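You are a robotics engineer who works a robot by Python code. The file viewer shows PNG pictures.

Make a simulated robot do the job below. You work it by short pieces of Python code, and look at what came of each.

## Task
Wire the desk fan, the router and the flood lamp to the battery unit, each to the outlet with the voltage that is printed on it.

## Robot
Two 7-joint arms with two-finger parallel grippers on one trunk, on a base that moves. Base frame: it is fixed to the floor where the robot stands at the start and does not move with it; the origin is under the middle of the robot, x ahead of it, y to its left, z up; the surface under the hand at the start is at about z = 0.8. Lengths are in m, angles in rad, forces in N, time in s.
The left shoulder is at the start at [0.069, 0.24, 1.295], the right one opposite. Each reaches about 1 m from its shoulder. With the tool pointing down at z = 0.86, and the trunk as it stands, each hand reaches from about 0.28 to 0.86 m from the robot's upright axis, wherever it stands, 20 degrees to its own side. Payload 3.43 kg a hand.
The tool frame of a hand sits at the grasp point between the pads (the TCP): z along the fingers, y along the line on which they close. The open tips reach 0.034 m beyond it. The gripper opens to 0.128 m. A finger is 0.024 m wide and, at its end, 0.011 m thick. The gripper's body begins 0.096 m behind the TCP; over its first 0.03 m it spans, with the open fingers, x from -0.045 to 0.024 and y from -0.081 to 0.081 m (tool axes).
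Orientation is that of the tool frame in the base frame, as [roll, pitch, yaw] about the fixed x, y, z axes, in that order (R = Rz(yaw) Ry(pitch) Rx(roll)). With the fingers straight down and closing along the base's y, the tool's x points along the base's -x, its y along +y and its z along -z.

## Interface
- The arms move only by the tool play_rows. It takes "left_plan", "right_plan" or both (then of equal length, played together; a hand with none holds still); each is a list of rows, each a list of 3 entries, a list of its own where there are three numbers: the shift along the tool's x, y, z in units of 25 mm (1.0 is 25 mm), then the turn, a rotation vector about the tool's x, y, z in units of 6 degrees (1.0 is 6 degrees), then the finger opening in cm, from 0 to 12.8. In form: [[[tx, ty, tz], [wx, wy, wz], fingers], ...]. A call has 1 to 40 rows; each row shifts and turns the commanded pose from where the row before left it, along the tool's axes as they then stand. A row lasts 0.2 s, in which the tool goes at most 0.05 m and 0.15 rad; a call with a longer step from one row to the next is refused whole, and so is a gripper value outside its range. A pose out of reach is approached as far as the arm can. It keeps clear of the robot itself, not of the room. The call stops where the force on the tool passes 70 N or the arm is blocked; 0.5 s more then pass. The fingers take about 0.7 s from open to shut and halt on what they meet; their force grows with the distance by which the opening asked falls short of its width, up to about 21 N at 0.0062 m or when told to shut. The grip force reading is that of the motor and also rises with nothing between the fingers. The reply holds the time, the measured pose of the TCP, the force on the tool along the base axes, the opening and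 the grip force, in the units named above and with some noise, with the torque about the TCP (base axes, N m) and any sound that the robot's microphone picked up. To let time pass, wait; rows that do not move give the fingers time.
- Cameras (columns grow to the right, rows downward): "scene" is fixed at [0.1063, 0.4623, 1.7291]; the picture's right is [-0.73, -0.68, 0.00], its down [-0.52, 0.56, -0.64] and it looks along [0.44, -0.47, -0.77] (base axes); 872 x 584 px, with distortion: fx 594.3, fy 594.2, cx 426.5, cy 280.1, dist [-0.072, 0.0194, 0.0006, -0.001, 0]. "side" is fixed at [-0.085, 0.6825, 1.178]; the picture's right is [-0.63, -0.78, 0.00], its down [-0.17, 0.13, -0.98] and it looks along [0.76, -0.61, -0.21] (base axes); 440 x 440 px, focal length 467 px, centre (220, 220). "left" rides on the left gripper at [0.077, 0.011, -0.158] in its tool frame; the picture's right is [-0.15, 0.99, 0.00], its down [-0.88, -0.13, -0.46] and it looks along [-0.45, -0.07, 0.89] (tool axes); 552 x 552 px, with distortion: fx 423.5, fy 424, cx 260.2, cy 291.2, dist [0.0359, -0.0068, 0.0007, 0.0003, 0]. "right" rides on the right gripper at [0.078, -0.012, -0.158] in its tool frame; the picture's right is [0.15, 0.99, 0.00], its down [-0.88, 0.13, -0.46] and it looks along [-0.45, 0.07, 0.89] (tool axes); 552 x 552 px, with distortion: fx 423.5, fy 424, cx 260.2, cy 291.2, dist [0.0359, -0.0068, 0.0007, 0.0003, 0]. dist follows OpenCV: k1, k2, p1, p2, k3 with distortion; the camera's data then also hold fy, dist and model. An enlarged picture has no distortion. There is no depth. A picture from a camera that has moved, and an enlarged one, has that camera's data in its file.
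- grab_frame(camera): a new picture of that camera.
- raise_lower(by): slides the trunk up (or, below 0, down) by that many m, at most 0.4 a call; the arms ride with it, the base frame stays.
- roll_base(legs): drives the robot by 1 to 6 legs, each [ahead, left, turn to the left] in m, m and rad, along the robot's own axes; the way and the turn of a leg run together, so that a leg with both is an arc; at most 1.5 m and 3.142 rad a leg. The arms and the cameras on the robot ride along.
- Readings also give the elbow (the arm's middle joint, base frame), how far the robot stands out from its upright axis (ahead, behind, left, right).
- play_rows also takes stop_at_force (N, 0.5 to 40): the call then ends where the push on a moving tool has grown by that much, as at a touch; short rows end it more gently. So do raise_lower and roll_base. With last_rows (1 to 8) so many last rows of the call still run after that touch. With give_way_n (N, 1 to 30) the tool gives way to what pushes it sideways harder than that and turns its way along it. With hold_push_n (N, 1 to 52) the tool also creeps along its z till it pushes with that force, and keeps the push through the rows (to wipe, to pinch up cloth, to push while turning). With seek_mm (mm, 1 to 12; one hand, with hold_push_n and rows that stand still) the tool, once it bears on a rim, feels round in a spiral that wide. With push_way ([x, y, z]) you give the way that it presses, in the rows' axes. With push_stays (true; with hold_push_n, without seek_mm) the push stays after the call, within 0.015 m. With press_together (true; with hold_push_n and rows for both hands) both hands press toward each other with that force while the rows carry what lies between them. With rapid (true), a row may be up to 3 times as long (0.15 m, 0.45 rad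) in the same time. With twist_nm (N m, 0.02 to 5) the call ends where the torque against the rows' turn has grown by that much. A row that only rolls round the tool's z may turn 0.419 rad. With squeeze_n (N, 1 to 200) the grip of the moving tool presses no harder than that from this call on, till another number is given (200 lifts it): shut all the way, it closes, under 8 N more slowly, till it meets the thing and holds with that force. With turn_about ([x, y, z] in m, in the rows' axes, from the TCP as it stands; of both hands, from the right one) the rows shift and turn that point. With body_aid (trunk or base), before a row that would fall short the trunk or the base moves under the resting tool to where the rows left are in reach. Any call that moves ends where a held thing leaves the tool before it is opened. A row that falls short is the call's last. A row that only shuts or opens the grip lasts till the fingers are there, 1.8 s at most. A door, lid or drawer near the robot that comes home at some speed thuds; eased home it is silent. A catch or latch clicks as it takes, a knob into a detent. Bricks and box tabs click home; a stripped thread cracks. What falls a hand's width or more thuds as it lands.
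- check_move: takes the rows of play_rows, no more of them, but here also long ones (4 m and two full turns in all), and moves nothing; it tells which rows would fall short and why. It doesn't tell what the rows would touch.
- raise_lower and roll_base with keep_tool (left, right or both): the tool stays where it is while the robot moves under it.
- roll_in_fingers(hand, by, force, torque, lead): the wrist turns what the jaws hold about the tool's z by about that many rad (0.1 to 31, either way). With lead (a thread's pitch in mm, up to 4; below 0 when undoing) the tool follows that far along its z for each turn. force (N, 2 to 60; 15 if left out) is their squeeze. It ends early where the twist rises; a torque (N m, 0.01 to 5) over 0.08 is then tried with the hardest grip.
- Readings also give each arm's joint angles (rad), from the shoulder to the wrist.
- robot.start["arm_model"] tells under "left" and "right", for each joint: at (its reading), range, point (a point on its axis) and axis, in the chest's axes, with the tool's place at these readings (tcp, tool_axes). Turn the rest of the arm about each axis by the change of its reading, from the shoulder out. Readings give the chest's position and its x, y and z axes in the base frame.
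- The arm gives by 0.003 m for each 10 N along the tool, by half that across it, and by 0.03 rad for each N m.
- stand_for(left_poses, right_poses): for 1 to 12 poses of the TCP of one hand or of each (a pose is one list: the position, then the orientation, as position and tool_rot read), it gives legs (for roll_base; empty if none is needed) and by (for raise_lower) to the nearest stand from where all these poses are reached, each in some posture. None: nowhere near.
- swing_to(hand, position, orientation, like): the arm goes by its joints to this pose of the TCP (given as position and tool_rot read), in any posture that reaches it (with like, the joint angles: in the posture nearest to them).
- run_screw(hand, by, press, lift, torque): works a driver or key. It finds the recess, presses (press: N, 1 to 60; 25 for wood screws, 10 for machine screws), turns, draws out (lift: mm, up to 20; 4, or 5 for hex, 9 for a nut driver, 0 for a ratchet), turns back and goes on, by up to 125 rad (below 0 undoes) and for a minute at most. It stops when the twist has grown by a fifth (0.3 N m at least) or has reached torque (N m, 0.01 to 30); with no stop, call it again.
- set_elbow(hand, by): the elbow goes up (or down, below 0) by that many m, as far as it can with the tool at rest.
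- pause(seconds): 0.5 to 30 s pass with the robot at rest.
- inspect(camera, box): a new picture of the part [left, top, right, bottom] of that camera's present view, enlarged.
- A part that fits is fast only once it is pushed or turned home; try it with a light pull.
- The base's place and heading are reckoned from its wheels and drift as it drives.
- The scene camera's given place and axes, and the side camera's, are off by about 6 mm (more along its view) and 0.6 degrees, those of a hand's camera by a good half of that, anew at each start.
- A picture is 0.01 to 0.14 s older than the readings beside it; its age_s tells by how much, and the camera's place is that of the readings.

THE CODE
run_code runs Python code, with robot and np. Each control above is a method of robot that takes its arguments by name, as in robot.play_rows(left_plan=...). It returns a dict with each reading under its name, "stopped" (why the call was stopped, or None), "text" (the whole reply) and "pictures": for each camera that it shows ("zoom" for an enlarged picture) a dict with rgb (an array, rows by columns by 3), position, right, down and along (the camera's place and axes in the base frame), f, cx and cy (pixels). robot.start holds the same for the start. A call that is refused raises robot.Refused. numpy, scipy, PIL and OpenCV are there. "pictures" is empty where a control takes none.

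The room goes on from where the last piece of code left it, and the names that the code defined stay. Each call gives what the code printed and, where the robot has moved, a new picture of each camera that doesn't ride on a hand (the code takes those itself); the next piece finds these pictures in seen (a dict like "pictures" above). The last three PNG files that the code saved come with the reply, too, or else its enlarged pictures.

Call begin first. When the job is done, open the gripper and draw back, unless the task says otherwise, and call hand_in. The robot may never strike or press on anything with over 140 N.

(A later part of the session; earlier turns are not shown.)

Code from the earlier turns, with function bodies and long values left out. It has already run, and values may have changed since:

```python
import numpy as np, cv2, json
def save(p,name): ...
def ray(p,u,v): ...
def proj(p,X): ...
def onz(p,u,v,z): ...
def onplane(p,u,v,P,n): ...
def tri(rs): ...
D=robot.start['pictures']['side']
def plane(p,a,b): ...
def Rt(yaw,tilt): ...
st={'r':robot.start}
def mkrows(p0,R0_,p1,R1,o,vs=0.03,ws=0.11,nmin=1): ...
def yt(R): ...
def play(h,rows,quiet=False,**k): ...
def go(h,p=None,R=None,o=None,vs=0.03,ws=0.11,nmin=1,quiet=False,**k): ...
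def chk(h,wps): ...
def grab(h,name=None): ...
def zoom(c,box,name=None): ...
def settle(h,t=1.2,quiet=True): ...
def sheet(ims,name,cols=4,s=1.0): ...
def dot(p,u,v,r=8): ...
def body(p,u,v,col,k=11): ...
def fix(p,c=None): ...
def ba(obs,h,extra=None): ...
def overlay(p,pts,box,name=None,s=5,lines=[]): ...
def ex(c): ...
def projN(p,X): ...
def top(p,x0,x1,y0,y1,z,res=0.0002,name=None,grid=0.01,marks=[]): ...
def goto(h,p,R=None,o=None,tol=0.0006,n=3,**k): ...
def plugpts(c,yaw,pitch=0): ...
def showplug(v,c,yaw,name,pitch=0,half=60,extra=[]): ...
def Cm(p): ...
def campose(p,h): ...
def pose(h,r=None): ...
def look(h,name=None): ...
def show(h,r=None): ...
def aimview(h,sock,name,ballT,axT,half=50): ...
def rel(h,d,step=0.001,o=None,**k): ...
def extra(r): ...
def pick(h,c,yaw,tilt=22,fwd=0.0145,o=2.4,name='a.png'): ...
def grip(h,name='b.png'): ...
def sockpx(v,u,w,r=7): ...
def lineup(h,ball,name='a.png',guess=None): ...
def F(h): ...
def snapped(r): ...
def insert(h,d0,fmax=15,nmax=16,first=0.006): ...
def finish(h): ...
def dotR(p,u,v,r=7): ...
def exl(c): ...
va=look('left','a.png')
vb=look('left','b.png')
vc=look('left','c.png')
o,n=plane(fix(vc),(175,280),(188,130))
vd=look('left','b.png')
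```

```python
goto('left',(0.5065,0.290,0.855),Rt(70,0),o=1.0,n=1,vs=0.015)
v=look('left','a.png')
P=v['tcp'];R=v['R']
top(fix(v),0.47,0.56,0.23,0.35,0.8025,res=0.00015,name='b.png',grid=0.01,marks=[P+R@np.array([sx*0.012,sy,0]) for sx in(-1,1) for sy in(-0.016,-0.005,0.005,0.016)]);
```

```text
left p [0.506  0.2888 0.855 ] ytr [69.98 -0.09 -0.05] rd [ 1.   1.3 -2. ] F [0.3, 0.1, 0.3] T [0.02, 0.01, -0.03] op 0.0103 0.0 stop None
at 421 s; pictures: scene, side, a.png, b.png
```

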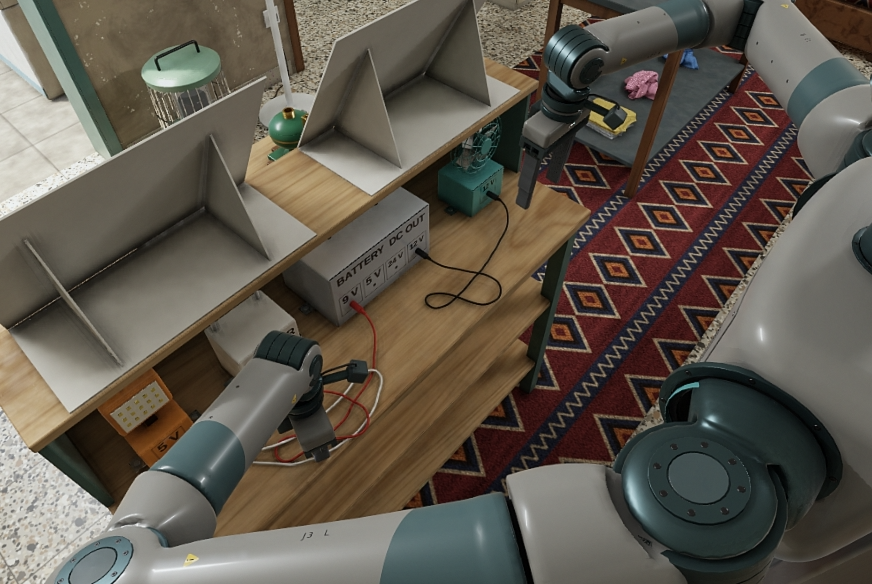

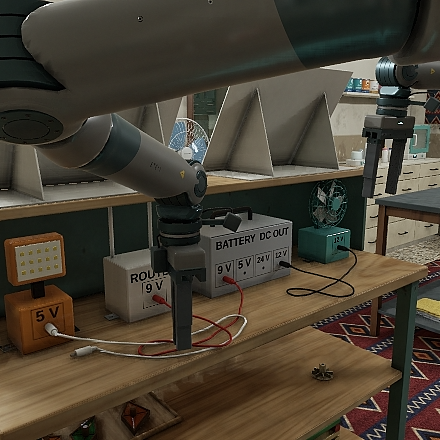

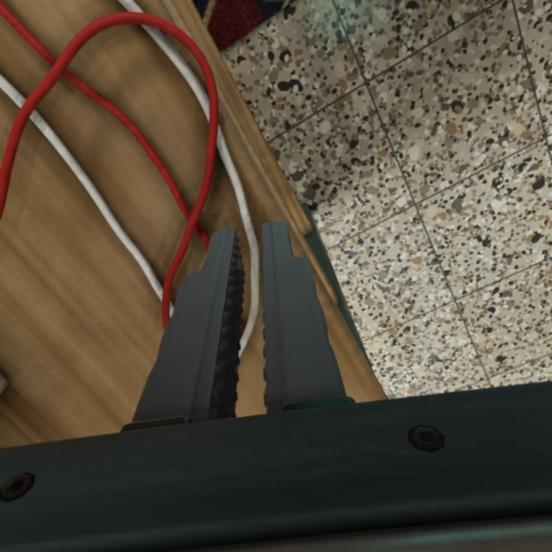

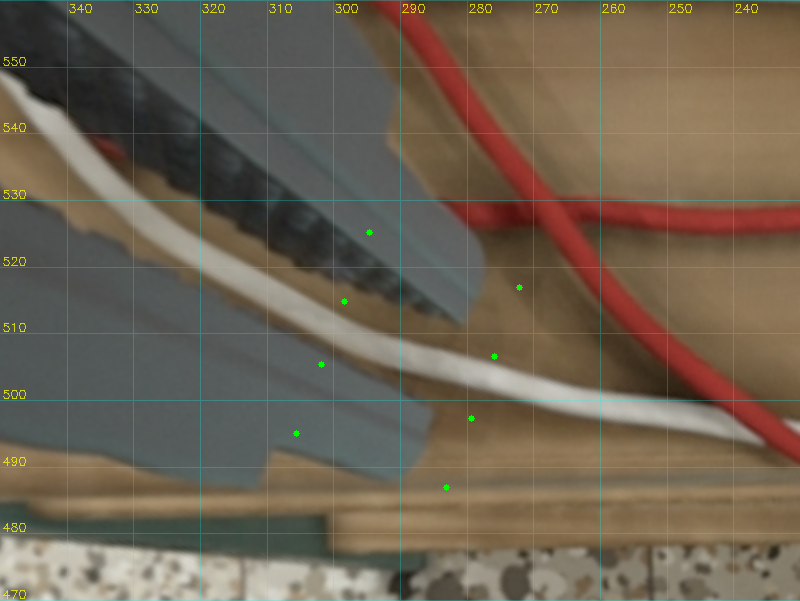

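```python
r=go('left',(0.5068,0.289,0.829),Rt(70,0),vs=0.001,stop_at_force=2.5);settle('left',0.5,False)
assert pose('left')[0][2]<0.837
rel('left',[0,0,0.0005])
play('left',[[[0,0,0],[0,0,0],0.1]]);settle('left',0.5,False)
rel('left',[0,0,0.004],step=0.001)
P,R=pose('left')
go('left',P+[0.004,0.006,0],Rt(88,0),ws=0.03,vs=0.002);settle('left',0.6,False)
v=look('left','a.png');zoom('side',[30,290,270,390],'b.png');
```

```text
left p [0.5059 0.2885 0.836 ] ytr [69.92 -0.05 -0.03] rd [ 0.1  1.  -1.2] F [0.5, 0.6, 0.2] T [-0.01, 0.02, 0.0] op 0.0103 0.1 stop stopped in row 22 (left hand): the force on the tool changed by as much as was asked; the commanded pose now lies on the row's line, as far along as the tool got
left p [0.5064 0.2889 0.8357] ytr [69.92 -0.09 -0.05] rd [ 0.1  1.  -1.2] F [-0.4, -1.6, 0.1] T [-0.01, -0.02, 0.03] op 0.0103 0.0 stop None
left p [0.5064 0.2889 0.8357] ytr [69.93 -0.08 -0.03] rd [ 0.1  1.  -1.2] F [-0.2, 0.1, 0.5] T [-0.02, -0.04, 0.01] op 0.0103 0.0 stop None
left p [0.506  0.2887 0.8362] ytr [69.93 -0.01 -0.06] rd [ 0.1  1.  -1.2] F [0.9, 0.1, -0.8] T [0.0, 0.02, -0.01] op 0.003 20.9 stop None
left p [0.506  0.2887 0.8362] ytr [69.93 -0.01 -0.05] rd [ 0.1  1.  -1.2] F [0.1, 0.3, -0.7] T [0.02, 0.0, 0.01] op 0.003 20.9 stop None
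left p [0.5063 0.2901 0.8406] ytr [70.03 -0.03 -0.09] rd [-0.5 -0.  -1.9] F [-1.0, 0.6, -0.3] T [0.01, -0.02, 0.01] op 0.003 20.9 stop None
left p [0.5087 0.2956 0.84  ] ytr [87.78  0.12 -0.12] rd [ 0.2  0.1 -1.2] F [1.2, -0.2, -0.7] T [-0.02, -0.01, -0.03] op 0.003 20.9 stop None
left p [0.5087 0.2955 0.84  ] ytr [87.74  0.11 -0.12] rd [ 0.3  0.  -1.3] F [-1.0, -0.6, 0.5] T [0.02, 0.0, 0.01] op 0.003 20.2 stop None
at 432 s; pictures: scene, side, a.png, b.png
```

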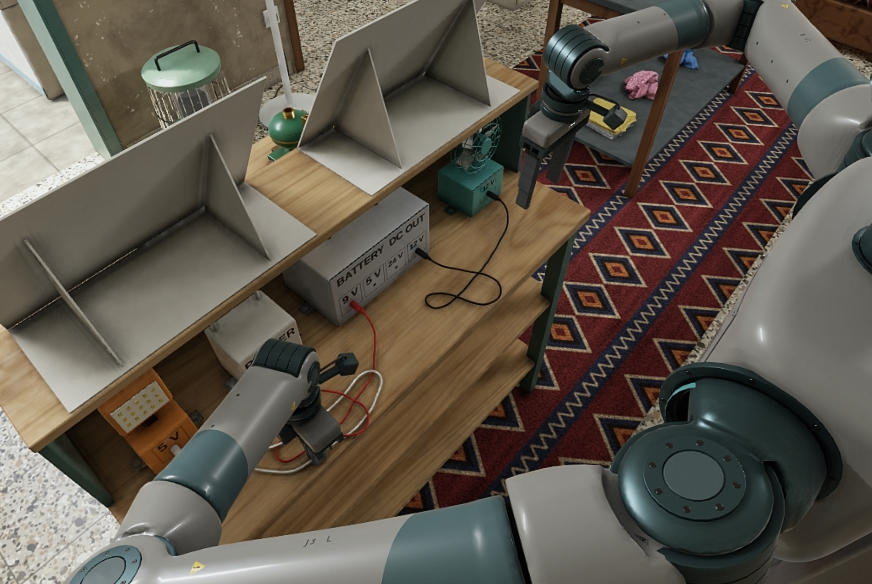

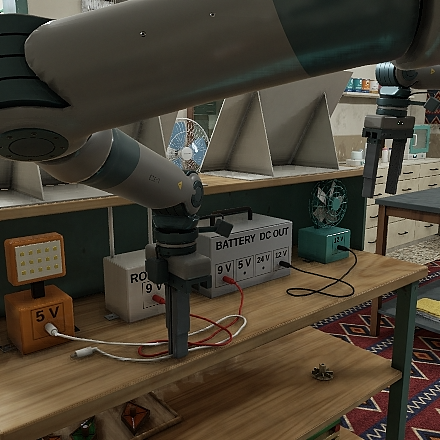

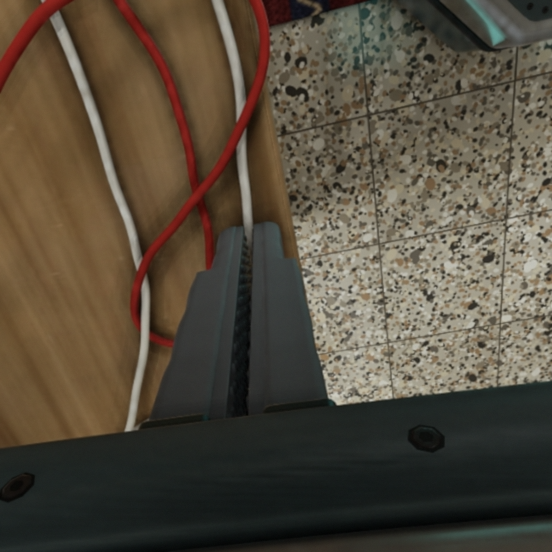

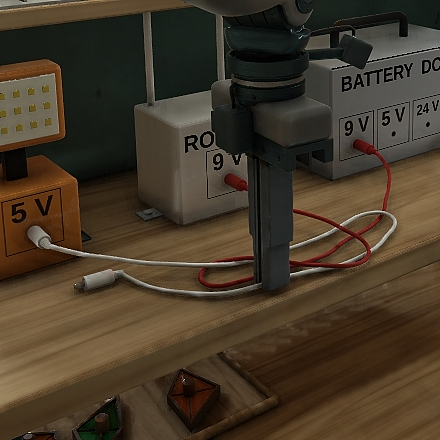

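```python
P,R=pose('left')
chk('left',[(P+[0.0,0.004,0],Rt(115,0))])
go('left',P+[0.0,0.004,0.002],Rt(112,0),ws=0.03,vs=0.002);settle('left',0.8,False)
v=look('left','a.png');zs=zoom('side',[30,290,270,390],'b.png');
```

```text
1 every row is in reach
left p [0.5112 0.3013 0.8408] ytr [111.79   0.11  -0.04] rd [-0.1  0.6  0.3] F [-0.1, 0.3, 0.3] T [-0.04, 0.01, -0.02] op 0.003 21.1 stop None
left p [0.5112 0.3014 0.8407] ytr [111.78   0.11  -0.03] rd [-0.1  0.7  0.3] F [0.9, 0.2, 0.7] T [-0.04, 0.01, -0.02] op 0.003 21.1 stop None
at 439 s; pictures: scene, side, a.png, b.png
```

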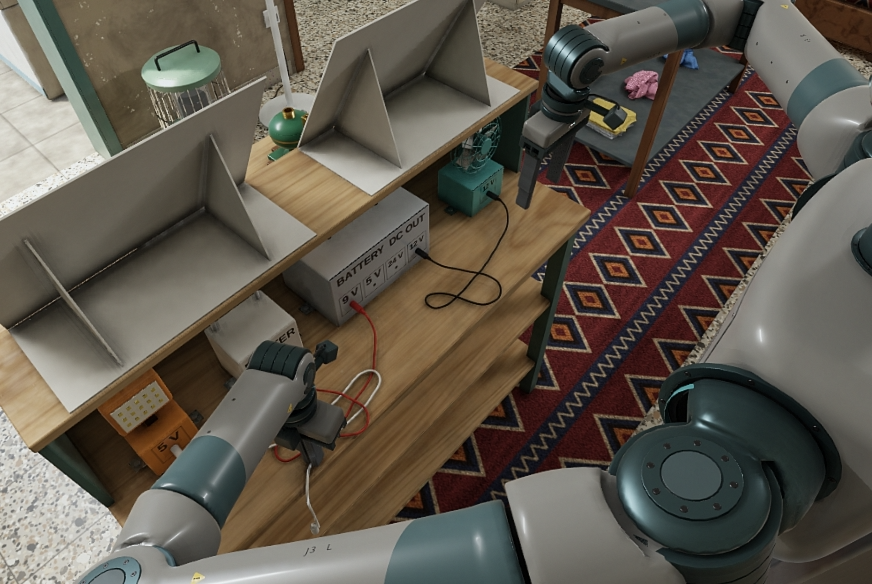

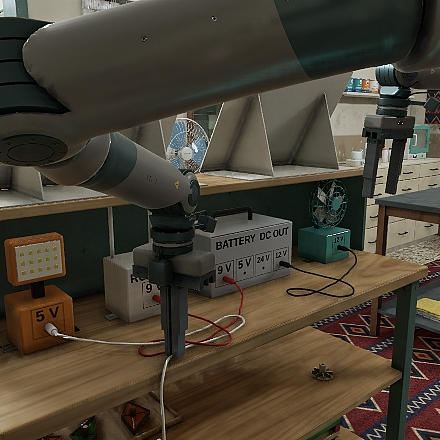

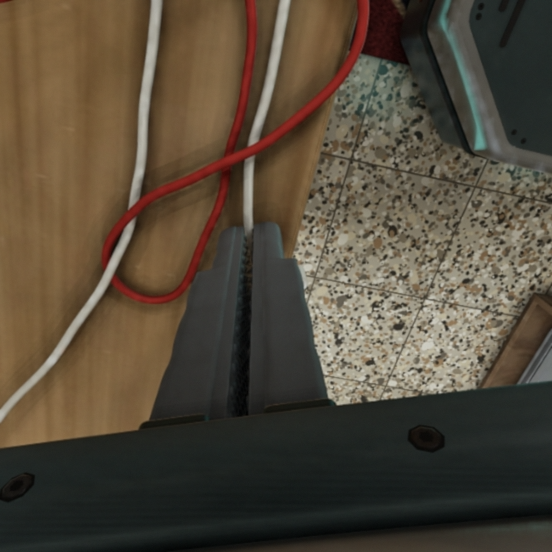

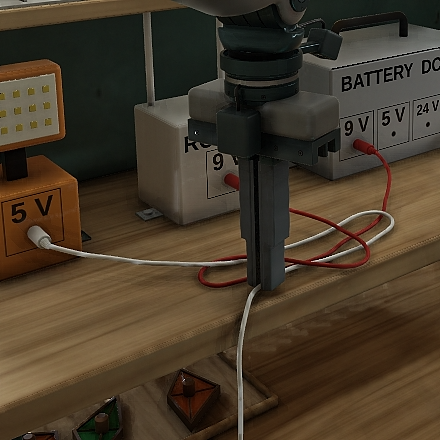

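```python
print(st['r']['text'][-200:])
zs=zoom('scene',[250,430,390,560],'a.png');zd=zoom('side',[110,330,230,440],'b.png')
o,n=plane(seen['side'],(162,385),(163,438))
print(onplane(seen['scene'],314,528,o,n),onplane(seen['scene'],308,490,o,n))
```

```text
y, heading: [-0.0022, -0.0012, 0.001]
stands out: [0.581, 0.3, 0.637, 0.632]
chest position: [-0.0055, -0.0011, 1.3]
chest axes: [[1.0, 0.0003, 0.0032], [-0.0003, 1.0, 0.001], [-0.0032, -0.001, 1.0]]
[0.4442 0.3664 0.7445] [0.5017 0.3316 0.7392]
at 444 s; pictures: a.png, b.png
```

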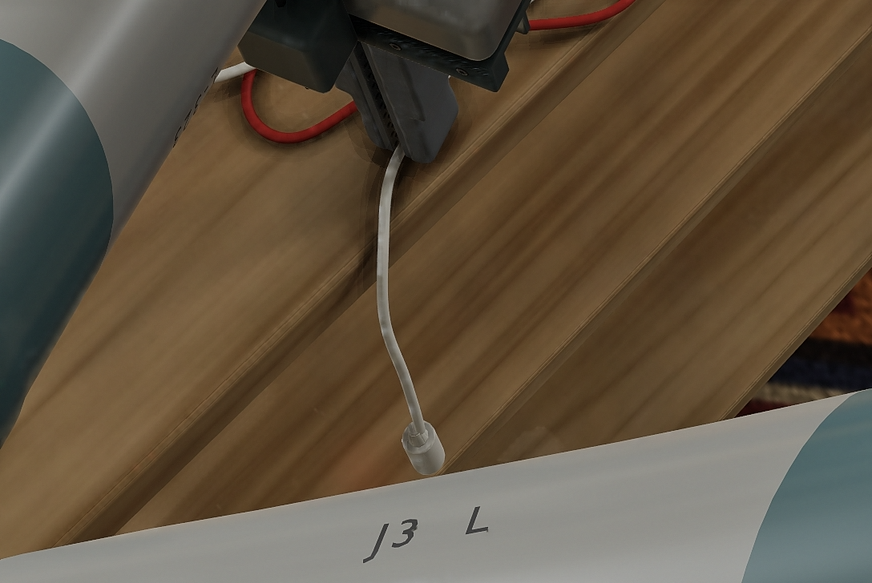

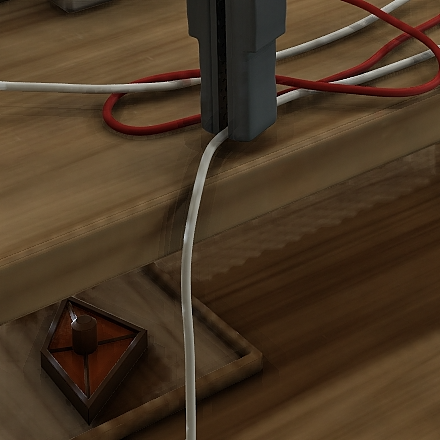

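```python
go('left',(0.485,0.30,0.87),Rt(105,0),vs=0.004,ws=0.03,stop_at_force=4)
go('left',(0.475,0.29,0.95),Rt(100,0),vs=0.005,ws=0.03,stop_at_force=4)
zoom('side',[30,200,300,440],'a.png')
if not st['r']['stopped']: go('left',(0.475,0.29,1.035),Rt(95,0),vs=0.005,ws=0.03,stop_at_force=4)
settle('left',1.5,False)
zoom('side',[30,160,300,420],'b.png');v=look('left','c.png')
```

```text
left p [0.4844 0.2977 0.8707] ytr [105.37  -0.28   0.45] rd [-0.4  0.7 -0.7] F [-0.3, -0.2, 1.0] T [0.02, 0.0, 0.02] op 0.003 20.4 stop None
left p [0.4745 0.2899 0.9492] ytr [99.59  0.23 -0.48] rd [-0.   3.1 -1.4] F [-0.5, 0.2, -0.8] T [-0.04, -0.04, 0.01] op 0.003 21.1 stop None
left p [0.4748 0.2901 1.0365] ytr [95.35 -0.06  0.36] rd [ 0.9  0.6 -1.7] F [-0.3, -0.7, 0.8] T [-0.02, -0.03, 0.0] op 0.003 21.4 stop None
left p [0.4749 0.29   1.0365] ytr [95.35 -0.06  0.35] rd [ 0.9  0.7 -1.6] F [0.1, -0.1, 0.9] T [0.0, 0.01, -0.03] op 0.003 20.6 stop None
at 460 s; pictures: scene, side, a.png, b.png, c.png
```

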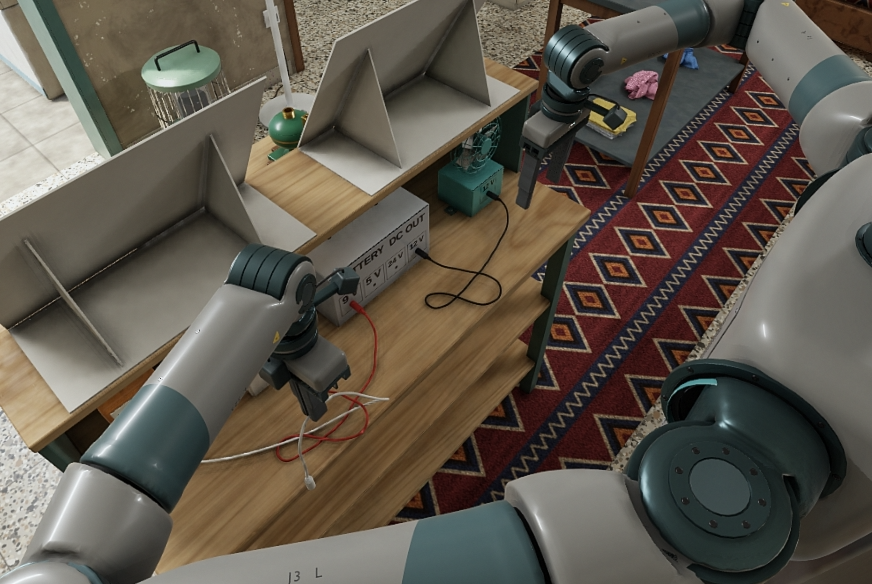

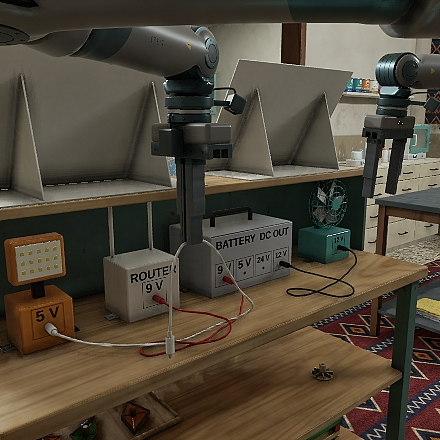

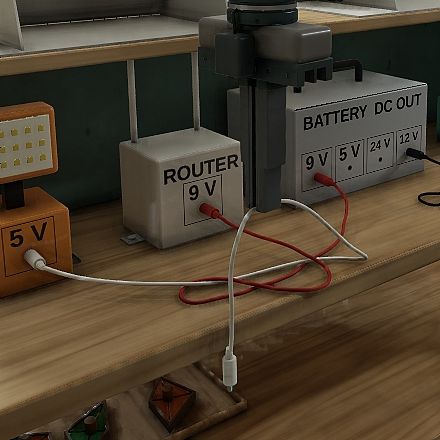

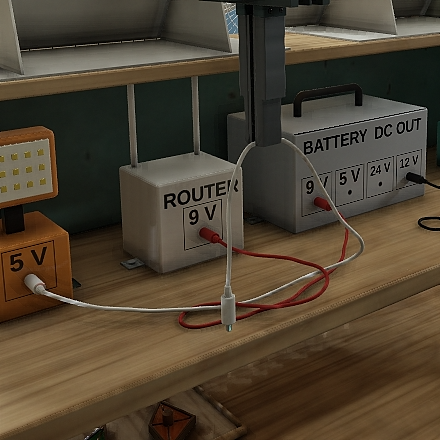

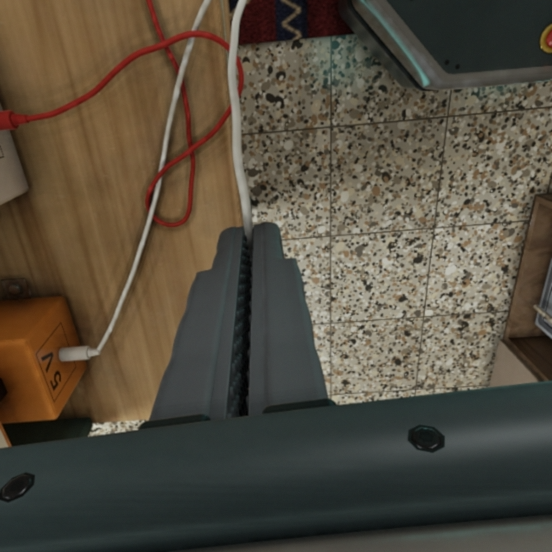

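```python
zs=zoom('scene',[280,455,340,505],'a.png');zd=zoom('side',[140,315,200,375],'b.png')
tip,e=tri([ray(seen['scene'],311,489),ray(seen['side'],170.5,357)]);print(tip,e,'ref lamp boot',tri([ray(seen['scene'],293,376),ray(seen['side'],167,304)]))
go('left',(0.535,0.37,1.04),Rt(82,0),vs=0.006,ws=0.03,stop_at_force=4);settle('left',2,False)
zoom('side',[0,160,280,420],'c.png');
```

```text
[0.464  0.3384 0.827 ] [0.0006623217883049992, 0.0006623217883049681] ref lamp boot (array([0.6428, 0.23  , 0.8263]), [0.00029110525221298736, 0.0002911052522129434])
left p [0.5355 0.3691 1.04  ] ytr [81.75  0.34 -0.11] rd [ 0.5  2.5 -1. ] F [0.9, -0.7, -0.6] T [0.03, 0.02, 0.0] op 0.003 21.1 stop None
left p [0.5355 0.3691 1.04  ] ytr [81.76  0.34 -0.12] rd [ 0.7  2.4 -0.9] F [-0.3, 0.3, -0.7] T [0.01, -0.02, -0.03] op 0.003 21.1 stop None
at 468 s; pictures: scene, side, a.png, b.png, c.png
```

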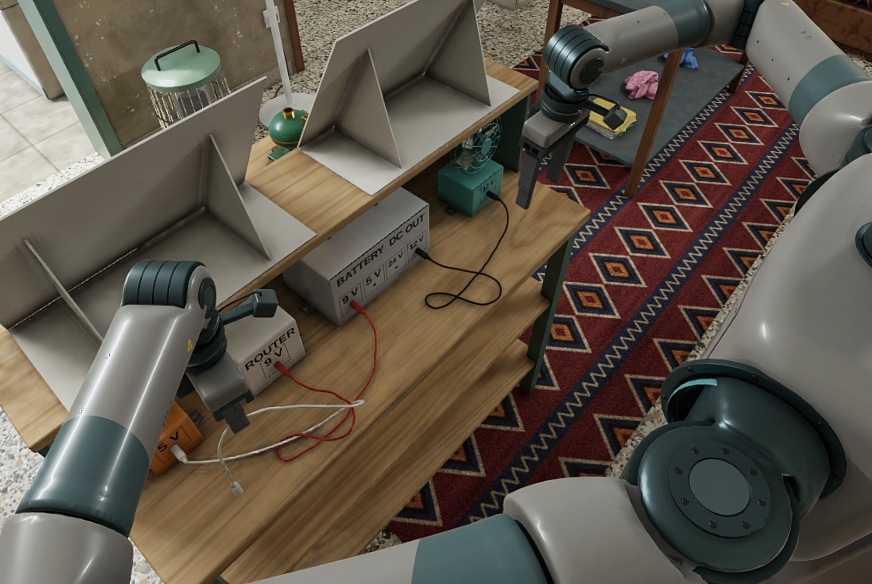

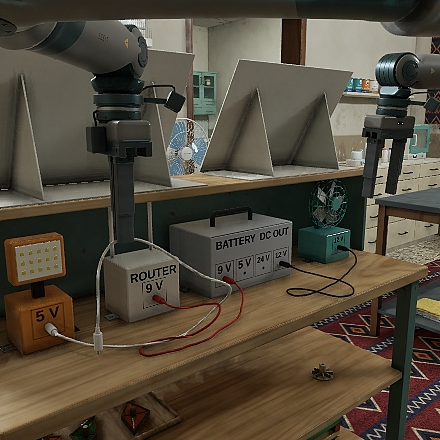

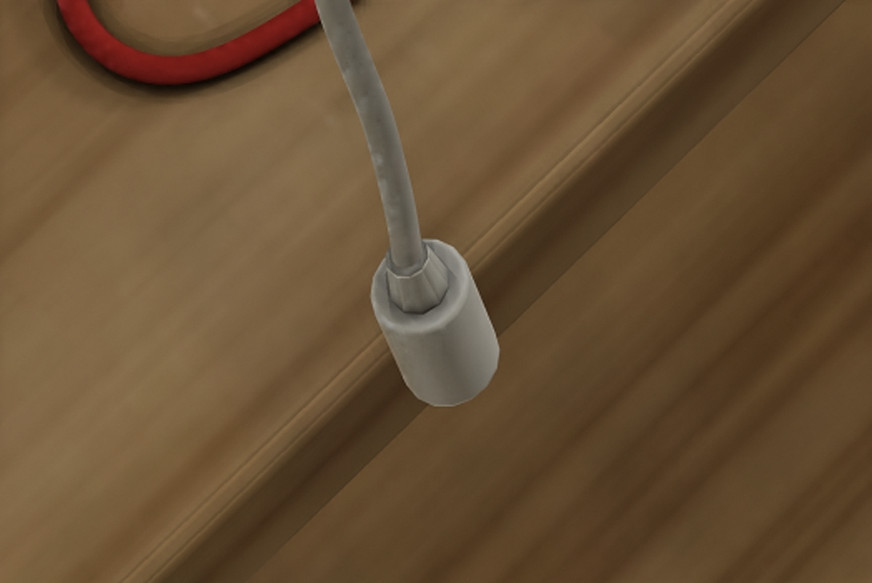

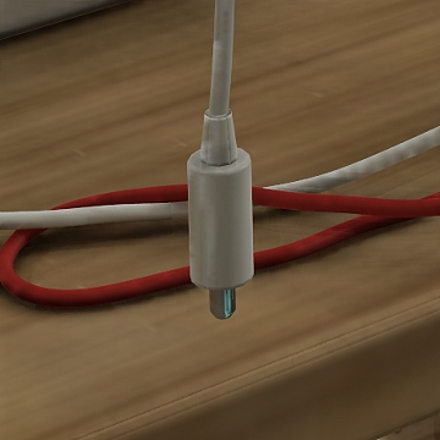

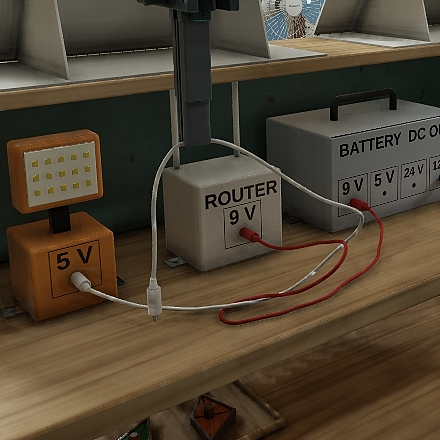

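```python
go('left',(0.552,0.40,1.03),Rt(82,0),vs=0.005,stop_at_force=4);settle('left',1.5)
go('left',(0.552,0.398,0.995),Rt(82,0),vs=0.004,stop_at_force=4)
go('left',(0.548,0.365,0.955),Rt(82,0),vs=0.004,stop_at_force=4)
zoom('side',[0,200,240,420],'a.png')
go('left',(0.540,0.315,0.905),Rt(82,0),vs=0.004,stop_at_force=4);settle('left',0.8)
zoom('side',[0,200,240,420],'b.png');zoom('scene',[170,380,400,540],'c.png');
```

```text
left p [0.5513 0.401  1.0308] ytr [81.73 -0.06  0.26] rd [ 2.1  0.9 -0.6] F [-0.5, -0.8, -0.1] T [-0.03, 0.02, 0.03] op 0.003 21.3 stop None
left p [0.5523 0.3972 0.9958] ytr [82.23  0.1  -0.38] rd [ 0.8  0.8 -2.7] F [-0.5, -0.1, -0.3] T [-0.01, -0.02, 0.03] op 0.003 21.0 stop None
left p [0.5489 0.3654 0.9554] ytr [82.15  0.08  0.06] rd [ 0.4  1.6 -2.5] F [-0.5, 0.3, -0.2] T [0.01, -0.02, -0.05] op 0.003 20.5 stop None
left p [0.541  0.3151 0.9035] ytr [81.87 -0.1   0.22] rd [ 0.8  2.5 -0.4] F [-1.1, -0.2, 0.4] T [0.0, 0.0, 0.0] op 0.003 20.9 stop None
at 483 s; pictures: scene, side, a.png, b.png, c.png
```

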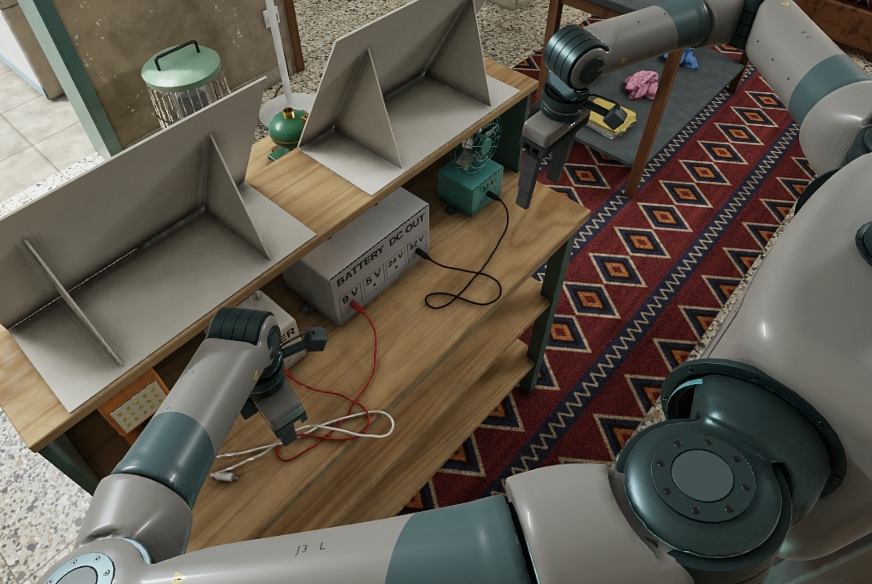

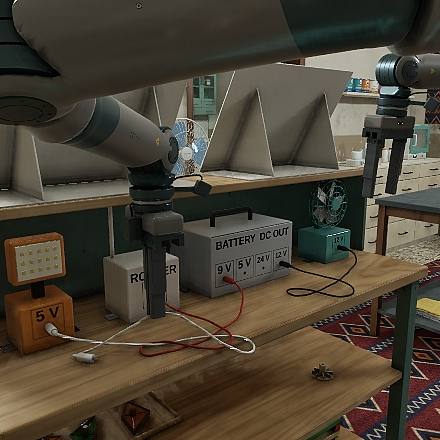

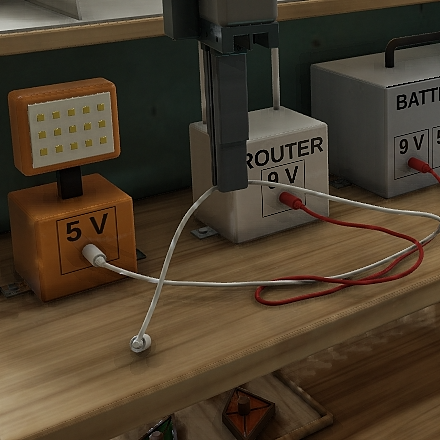

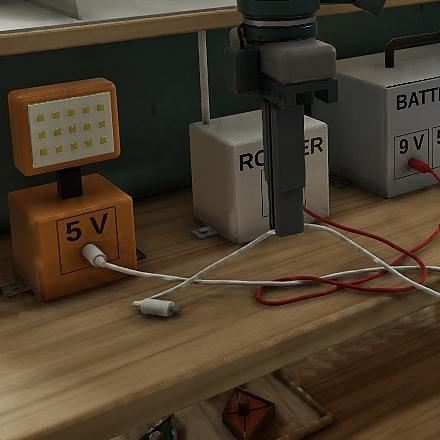

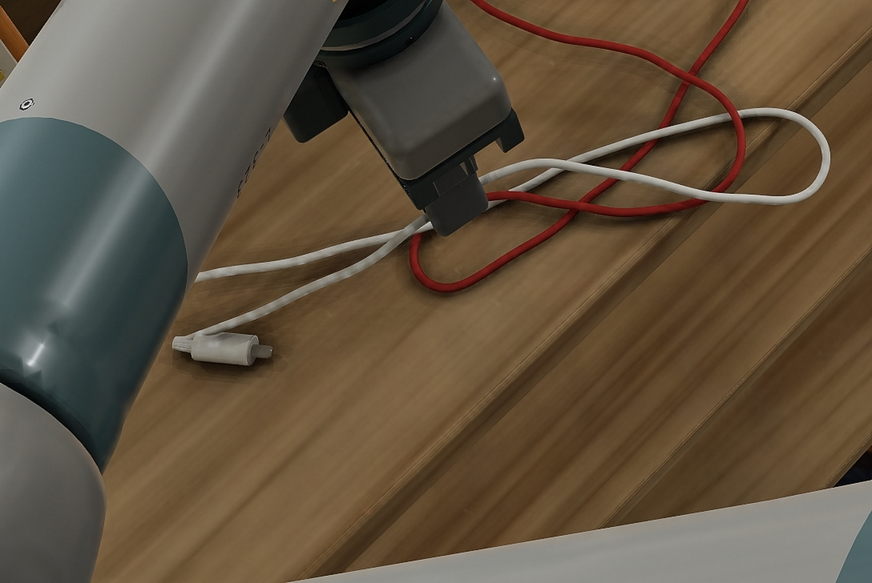

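```python
go('left',(0.55,0.37,0.99),Rt(88,0),vs=0.005,stop_at_force=4)
go('left',(0.558,0.42,1.03),Rt(93,0),vs=0.005,stop_at_force=4);settle('left',2)
zoom('side',[0,200,240,420],'a.png')
go('left',(0.558,0.418,1.012),Rt(93,0),vs=0.003,stop_at_force=4)
go('left',(0.560,0.37,1.003),Rt(93,0),vs=0.004,stop_at_force=4)
zoom('side',[0,200,240,420],'b.png')
go('left',(0.562,0.33,0.985),Rt(93,0),vs=0.004,stop_at_force=4);settle('left',0.5)
zoom('side',[0,200,240,420],'c.png');
```

```text
left p [0.548  0.3702 0.9895] ytr [87.72 -0.17 -0.26] rd [ 1.   1.2 -1.2] F [0.1, 0.2, 0.1] T [0.0, 0.04, 0.02] op 0.003 21.5 stop None
left p [0.5588 0.4187 1.0302] ytr [92.8   0.04  0.21] rd [-0.2  1.4 -2.4] F [0.0, 0.2, -0.8] T [-0.04, -0.02, 0.03] op 0.003 21.2 stop None
left p [0.558  0.4182 1.0116] ytr [93.48  0.15  0.08] rd [ 0.1  1.6 -1.3] F [-0.7, 0.3, 0.6] T [0.01, 0.0, -0.02] op 0.003 21.2 stop None
left p [0.5584 0.3705 1.0029] ytr [92.95 -0.19 -0.28] rd [ 0.4  1.5 -1.5] F [0.2, 0.0, 0.6] T [0.02, -0.02, -0.01] op 0.003 21.5 stop None
left p [0.5626 0.3297 0.9839] ytr [92.89 -0.03  0.17] rd [ 0.9  1.4 -0.1] F [-0.3, -0.3, -0.3] T [0.02, 0.03, -0.02] op 0.003 21.1 stop None
at 504 s; pictures: scene, side, a.png, b.png, c.png
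```

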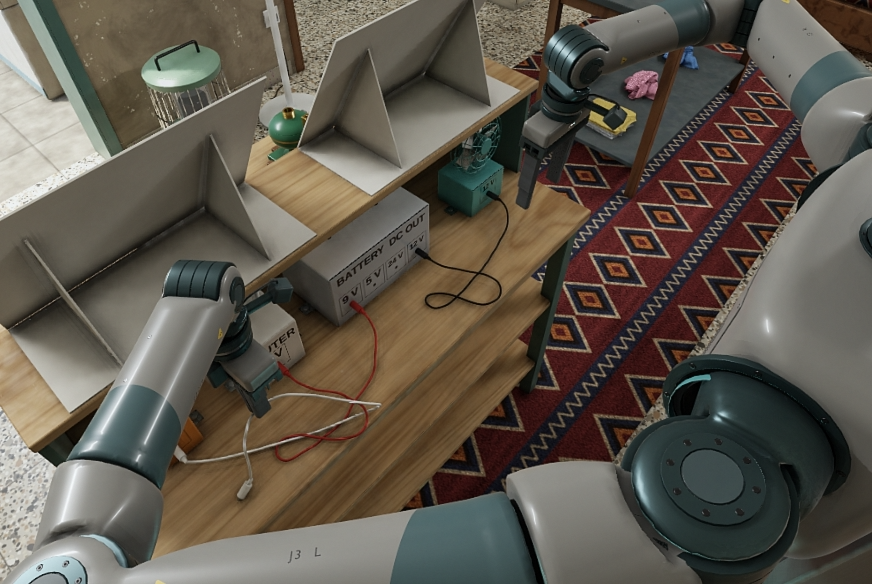

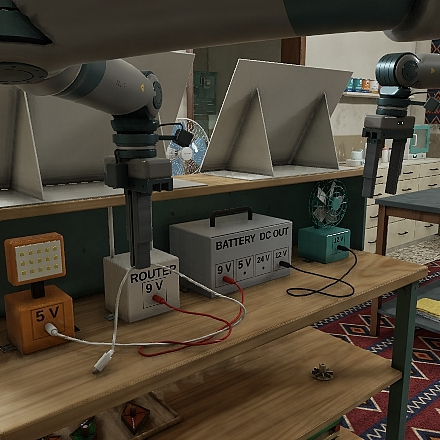

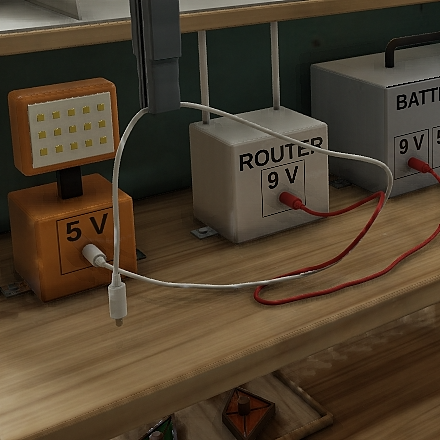

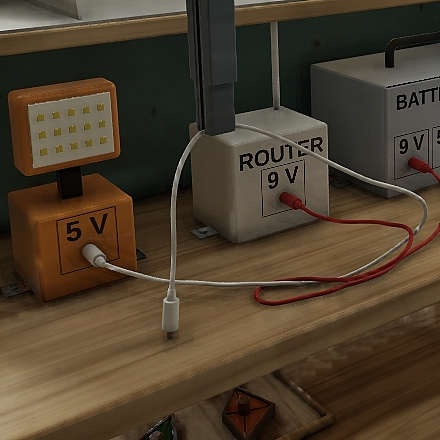

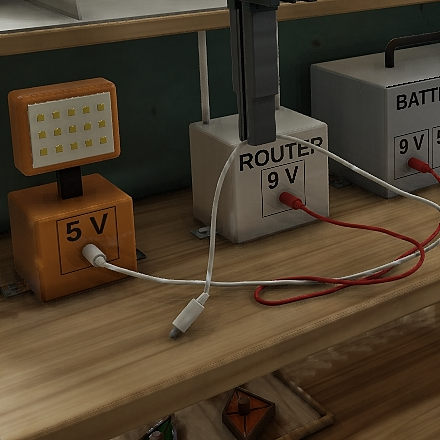

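```python
go('left',(0.56,0.295,0.955),Rt(93,0),vs=0.004,stop_at_force=4)
go('left',(0.558,0.268,0.915),Rt(93,0),vs=0.004,stop_at_force=4);settle('left',0.5)
zoom('side',[30,220,280,400],'a.png');zoom('scene',[170,350,420,540],'b.png');
```

```text
left p [0.56   0.2945 0.9561] ytr [92.88 -0.05  0.16] rd [ 0.2  1.5 -2.7] F [-0.6, -1.2, -0.2] T [-0.01, 0.01, 0.01] op 0.003 20.9 stop None
left p [0.5583 0.2696 0.9153] ytr [92.93  0.01  0.14] rd [-0.4  0.5 -1.5] F [-0.9, 0.6, -0.3] T [-0.01, 0.01, 0.01] op 0.003 21.8 stop None
at 511 s; pictures: scene, side, a.png, b.png
```

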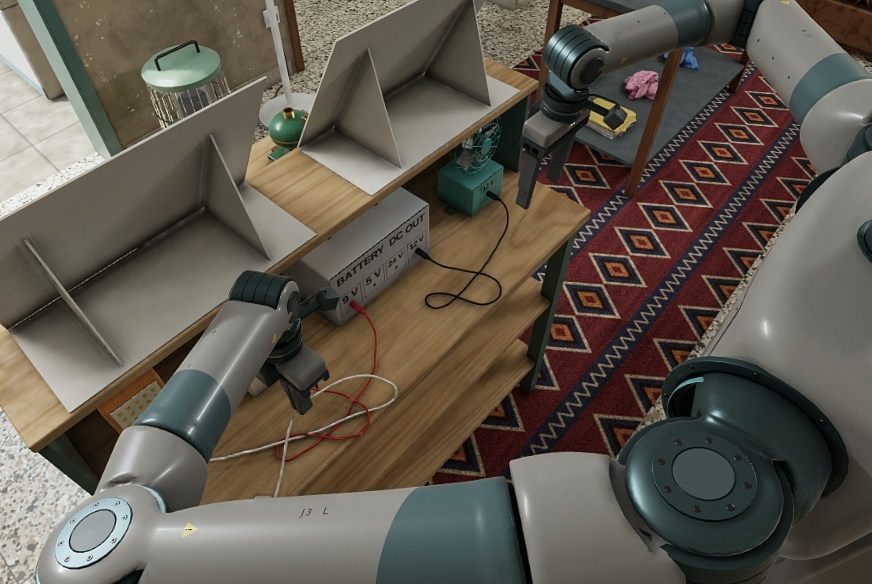

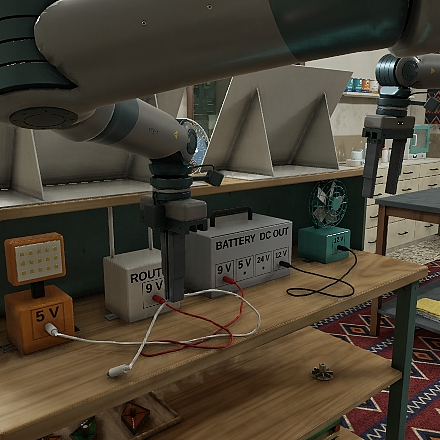

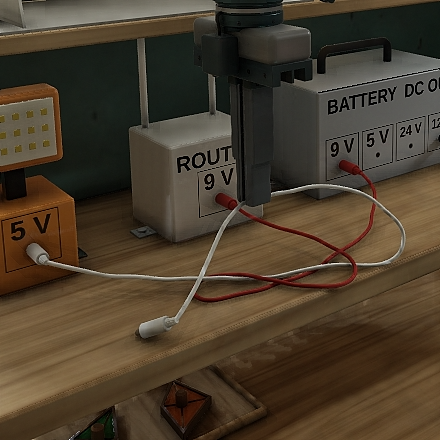

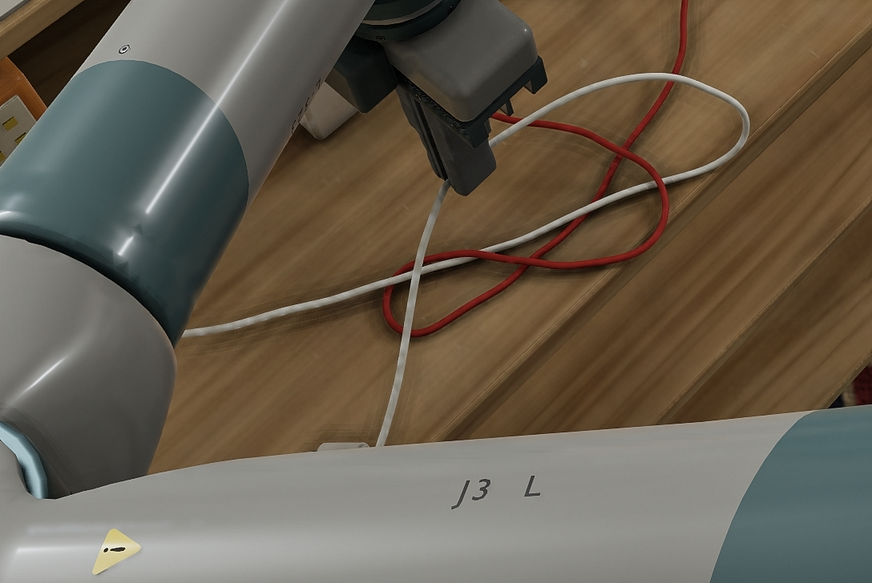

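```python
soff=np.array([0.560,0.4145,0.806])-onz(D,99,368,0.799); print(soff, onz(D,86,353,0.799)+soff)
def spos(u,v,p=None): return onz(p or D,u,v,0.799)+soff
print('body',spos(116,372),'boot',spos(130,367))
go('left',(0.556,0.266,0.91),Rt(80,0),vs=0.002,ws=0.02,stop_at_force=4);settle('left',0.8)
zoom('side',[30,220,280,400],'a.png');
```

```text
[ 0.0121 -0.0014  0.007 ] [0.6181 0.4109 0.806 ]
body [0.5327 0.3992 0.806 ] boot [0.5325 0.3755 0.806 ]
left p [0.5563 0.2657 0.9107] ytr [80.02  0.35 -0.12] rd [-0.5  1.1 -0.7] F [-0.1, 0.6, -0.4] T [0.03, 0.02, -0.04] op 0.0034 20.6 stop None
at 514 s; pictures: scene, side, a.png
```

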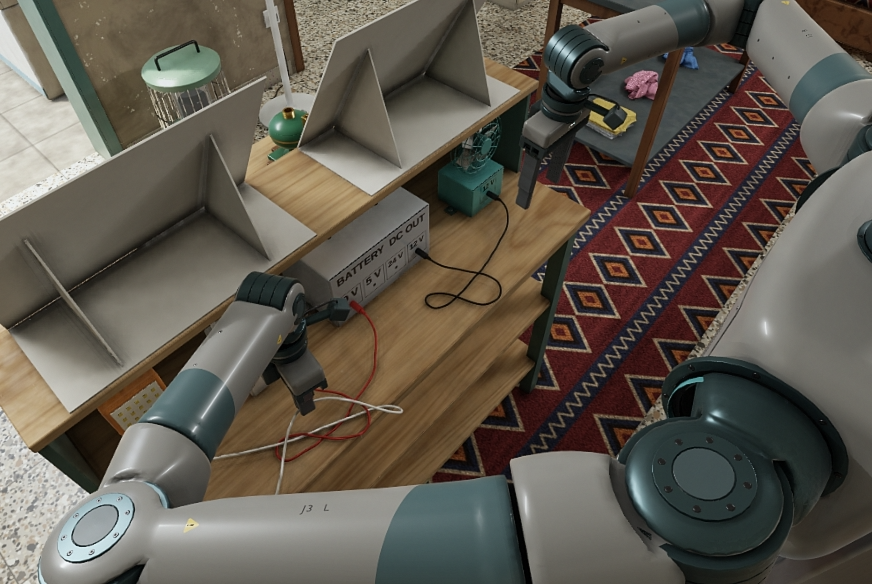

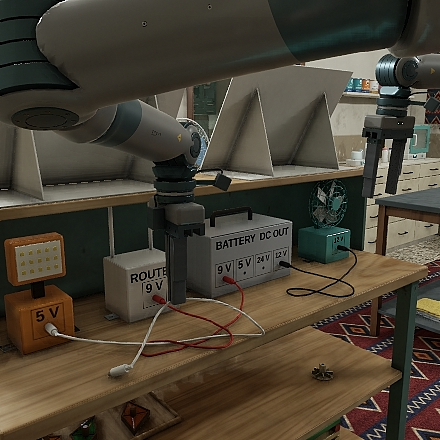

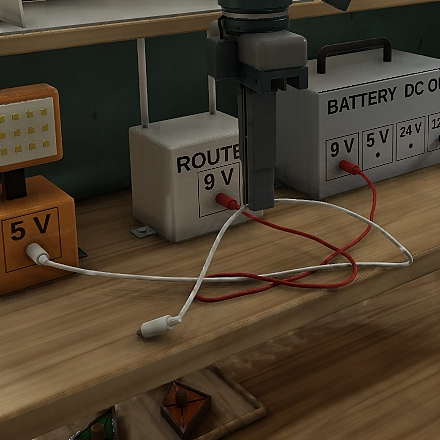

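```python
go('left',(0.552,0.243,0.895),Rt(84,0),vs=0.003,ws=0.02,stop_at_force=4)
zoom('side',[30,220,300,400],'a.png')
go('left',(0.547,0.224,0.862),Rt(86,0),vs=0.003,ws=0.02,stop_at_force=3);settle('left',0.8)
zoom('side',[30,220,300,400],'b.png');v=look('left','c.png')
```

```text
left p [0.551  0.2419 0.8944] ytr [84.09 -0.3  -0.01] rd [ 0.9  1.8 -1.3] F [0.3, 0.9, 0.2] T [0.05, -0.03, 0.01] op 0.0034 21.2 stop None
left p [0.5472 0.2255 0.8633] ytr [86.14  0.08 -0.27] rd [-0.1  1.  -2.9] F [0.1, 0.2, -0.6] T [0.02, 0.01, -0.02] op 0.0034 20.8 stop None
at 522 s; pictures: scene, side, a.png, b.png, c.png
```

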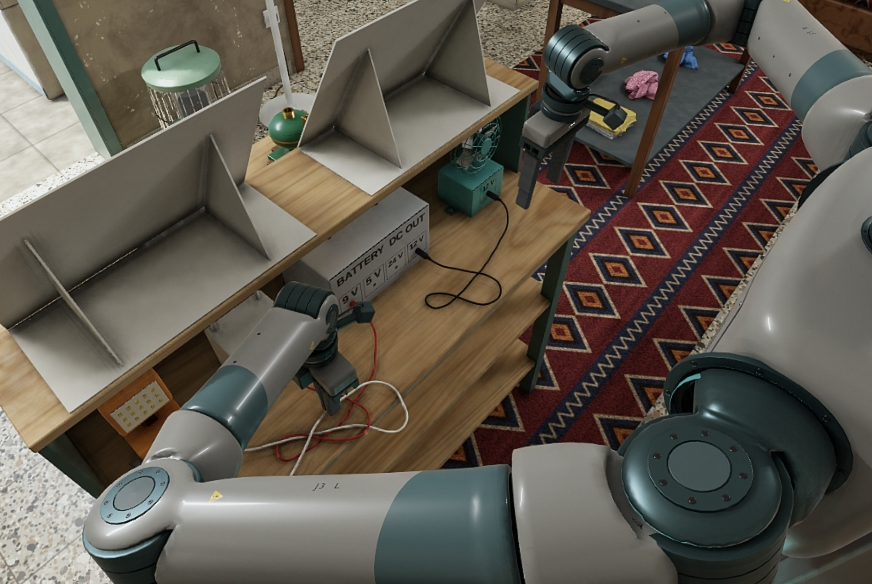

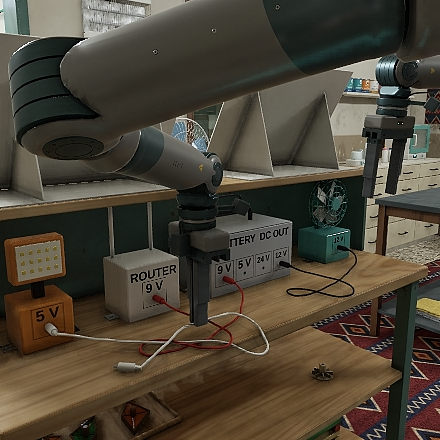

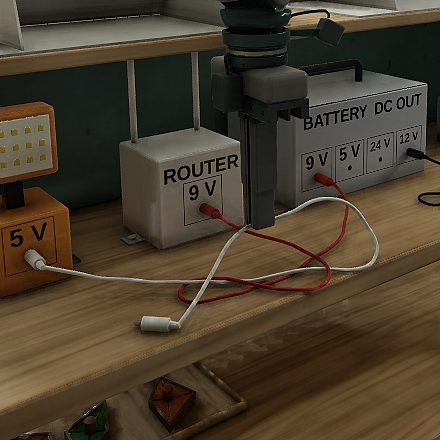

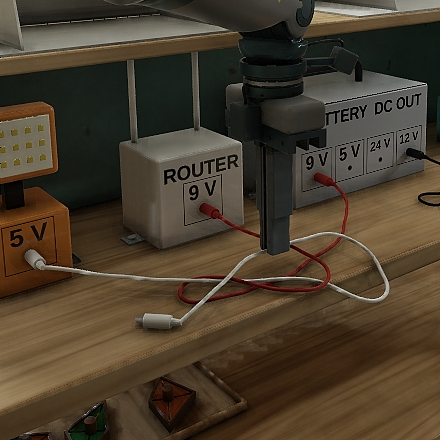

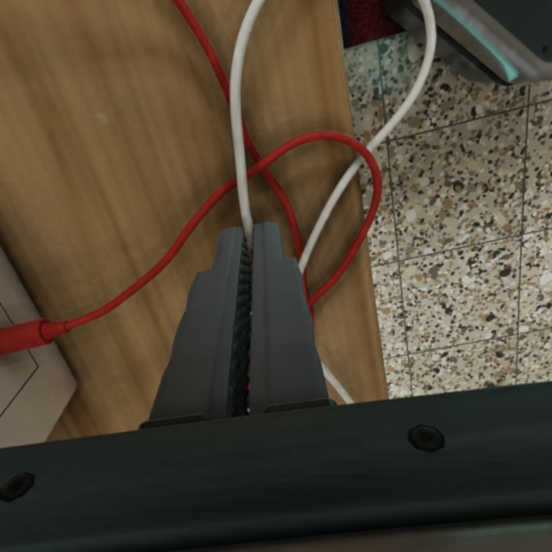

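```python
go('left',(0.575,0.228,0.864),Rt(88,0),vs=0.002,ws=0.02,stop_at_force=3);settle('left',0.8)
zoom('side',[30,220,300,400],'a.png')
play('left',[[[0,0,0],[0,0,0],0.7]]);settle('left',1.5)
zoom('side',[30,220,300,400],'b.png');v=look('left','c.png')
```

```text
left p [0.5755 0.2277 0.8629] ytr [87.75  0.03  0.37] rd [-1.1  0.4 -1.4] F [0.4, -0.3, 0.3] T [0.0, -0.01, -0.03] op 0.0034 21.1 stop None
left p [0.5757 0.2283 0.8618] ytr [87.73  0.19  0.29] rd [ 0.2  0.2 -0.4] F [-0.1, 0.5, -0.1] T [0.01, -0.01, -0.02] op 0.0064 0.0 stop None
at 528 s; pictures: scene, side, a.png, b.png, c.png
```

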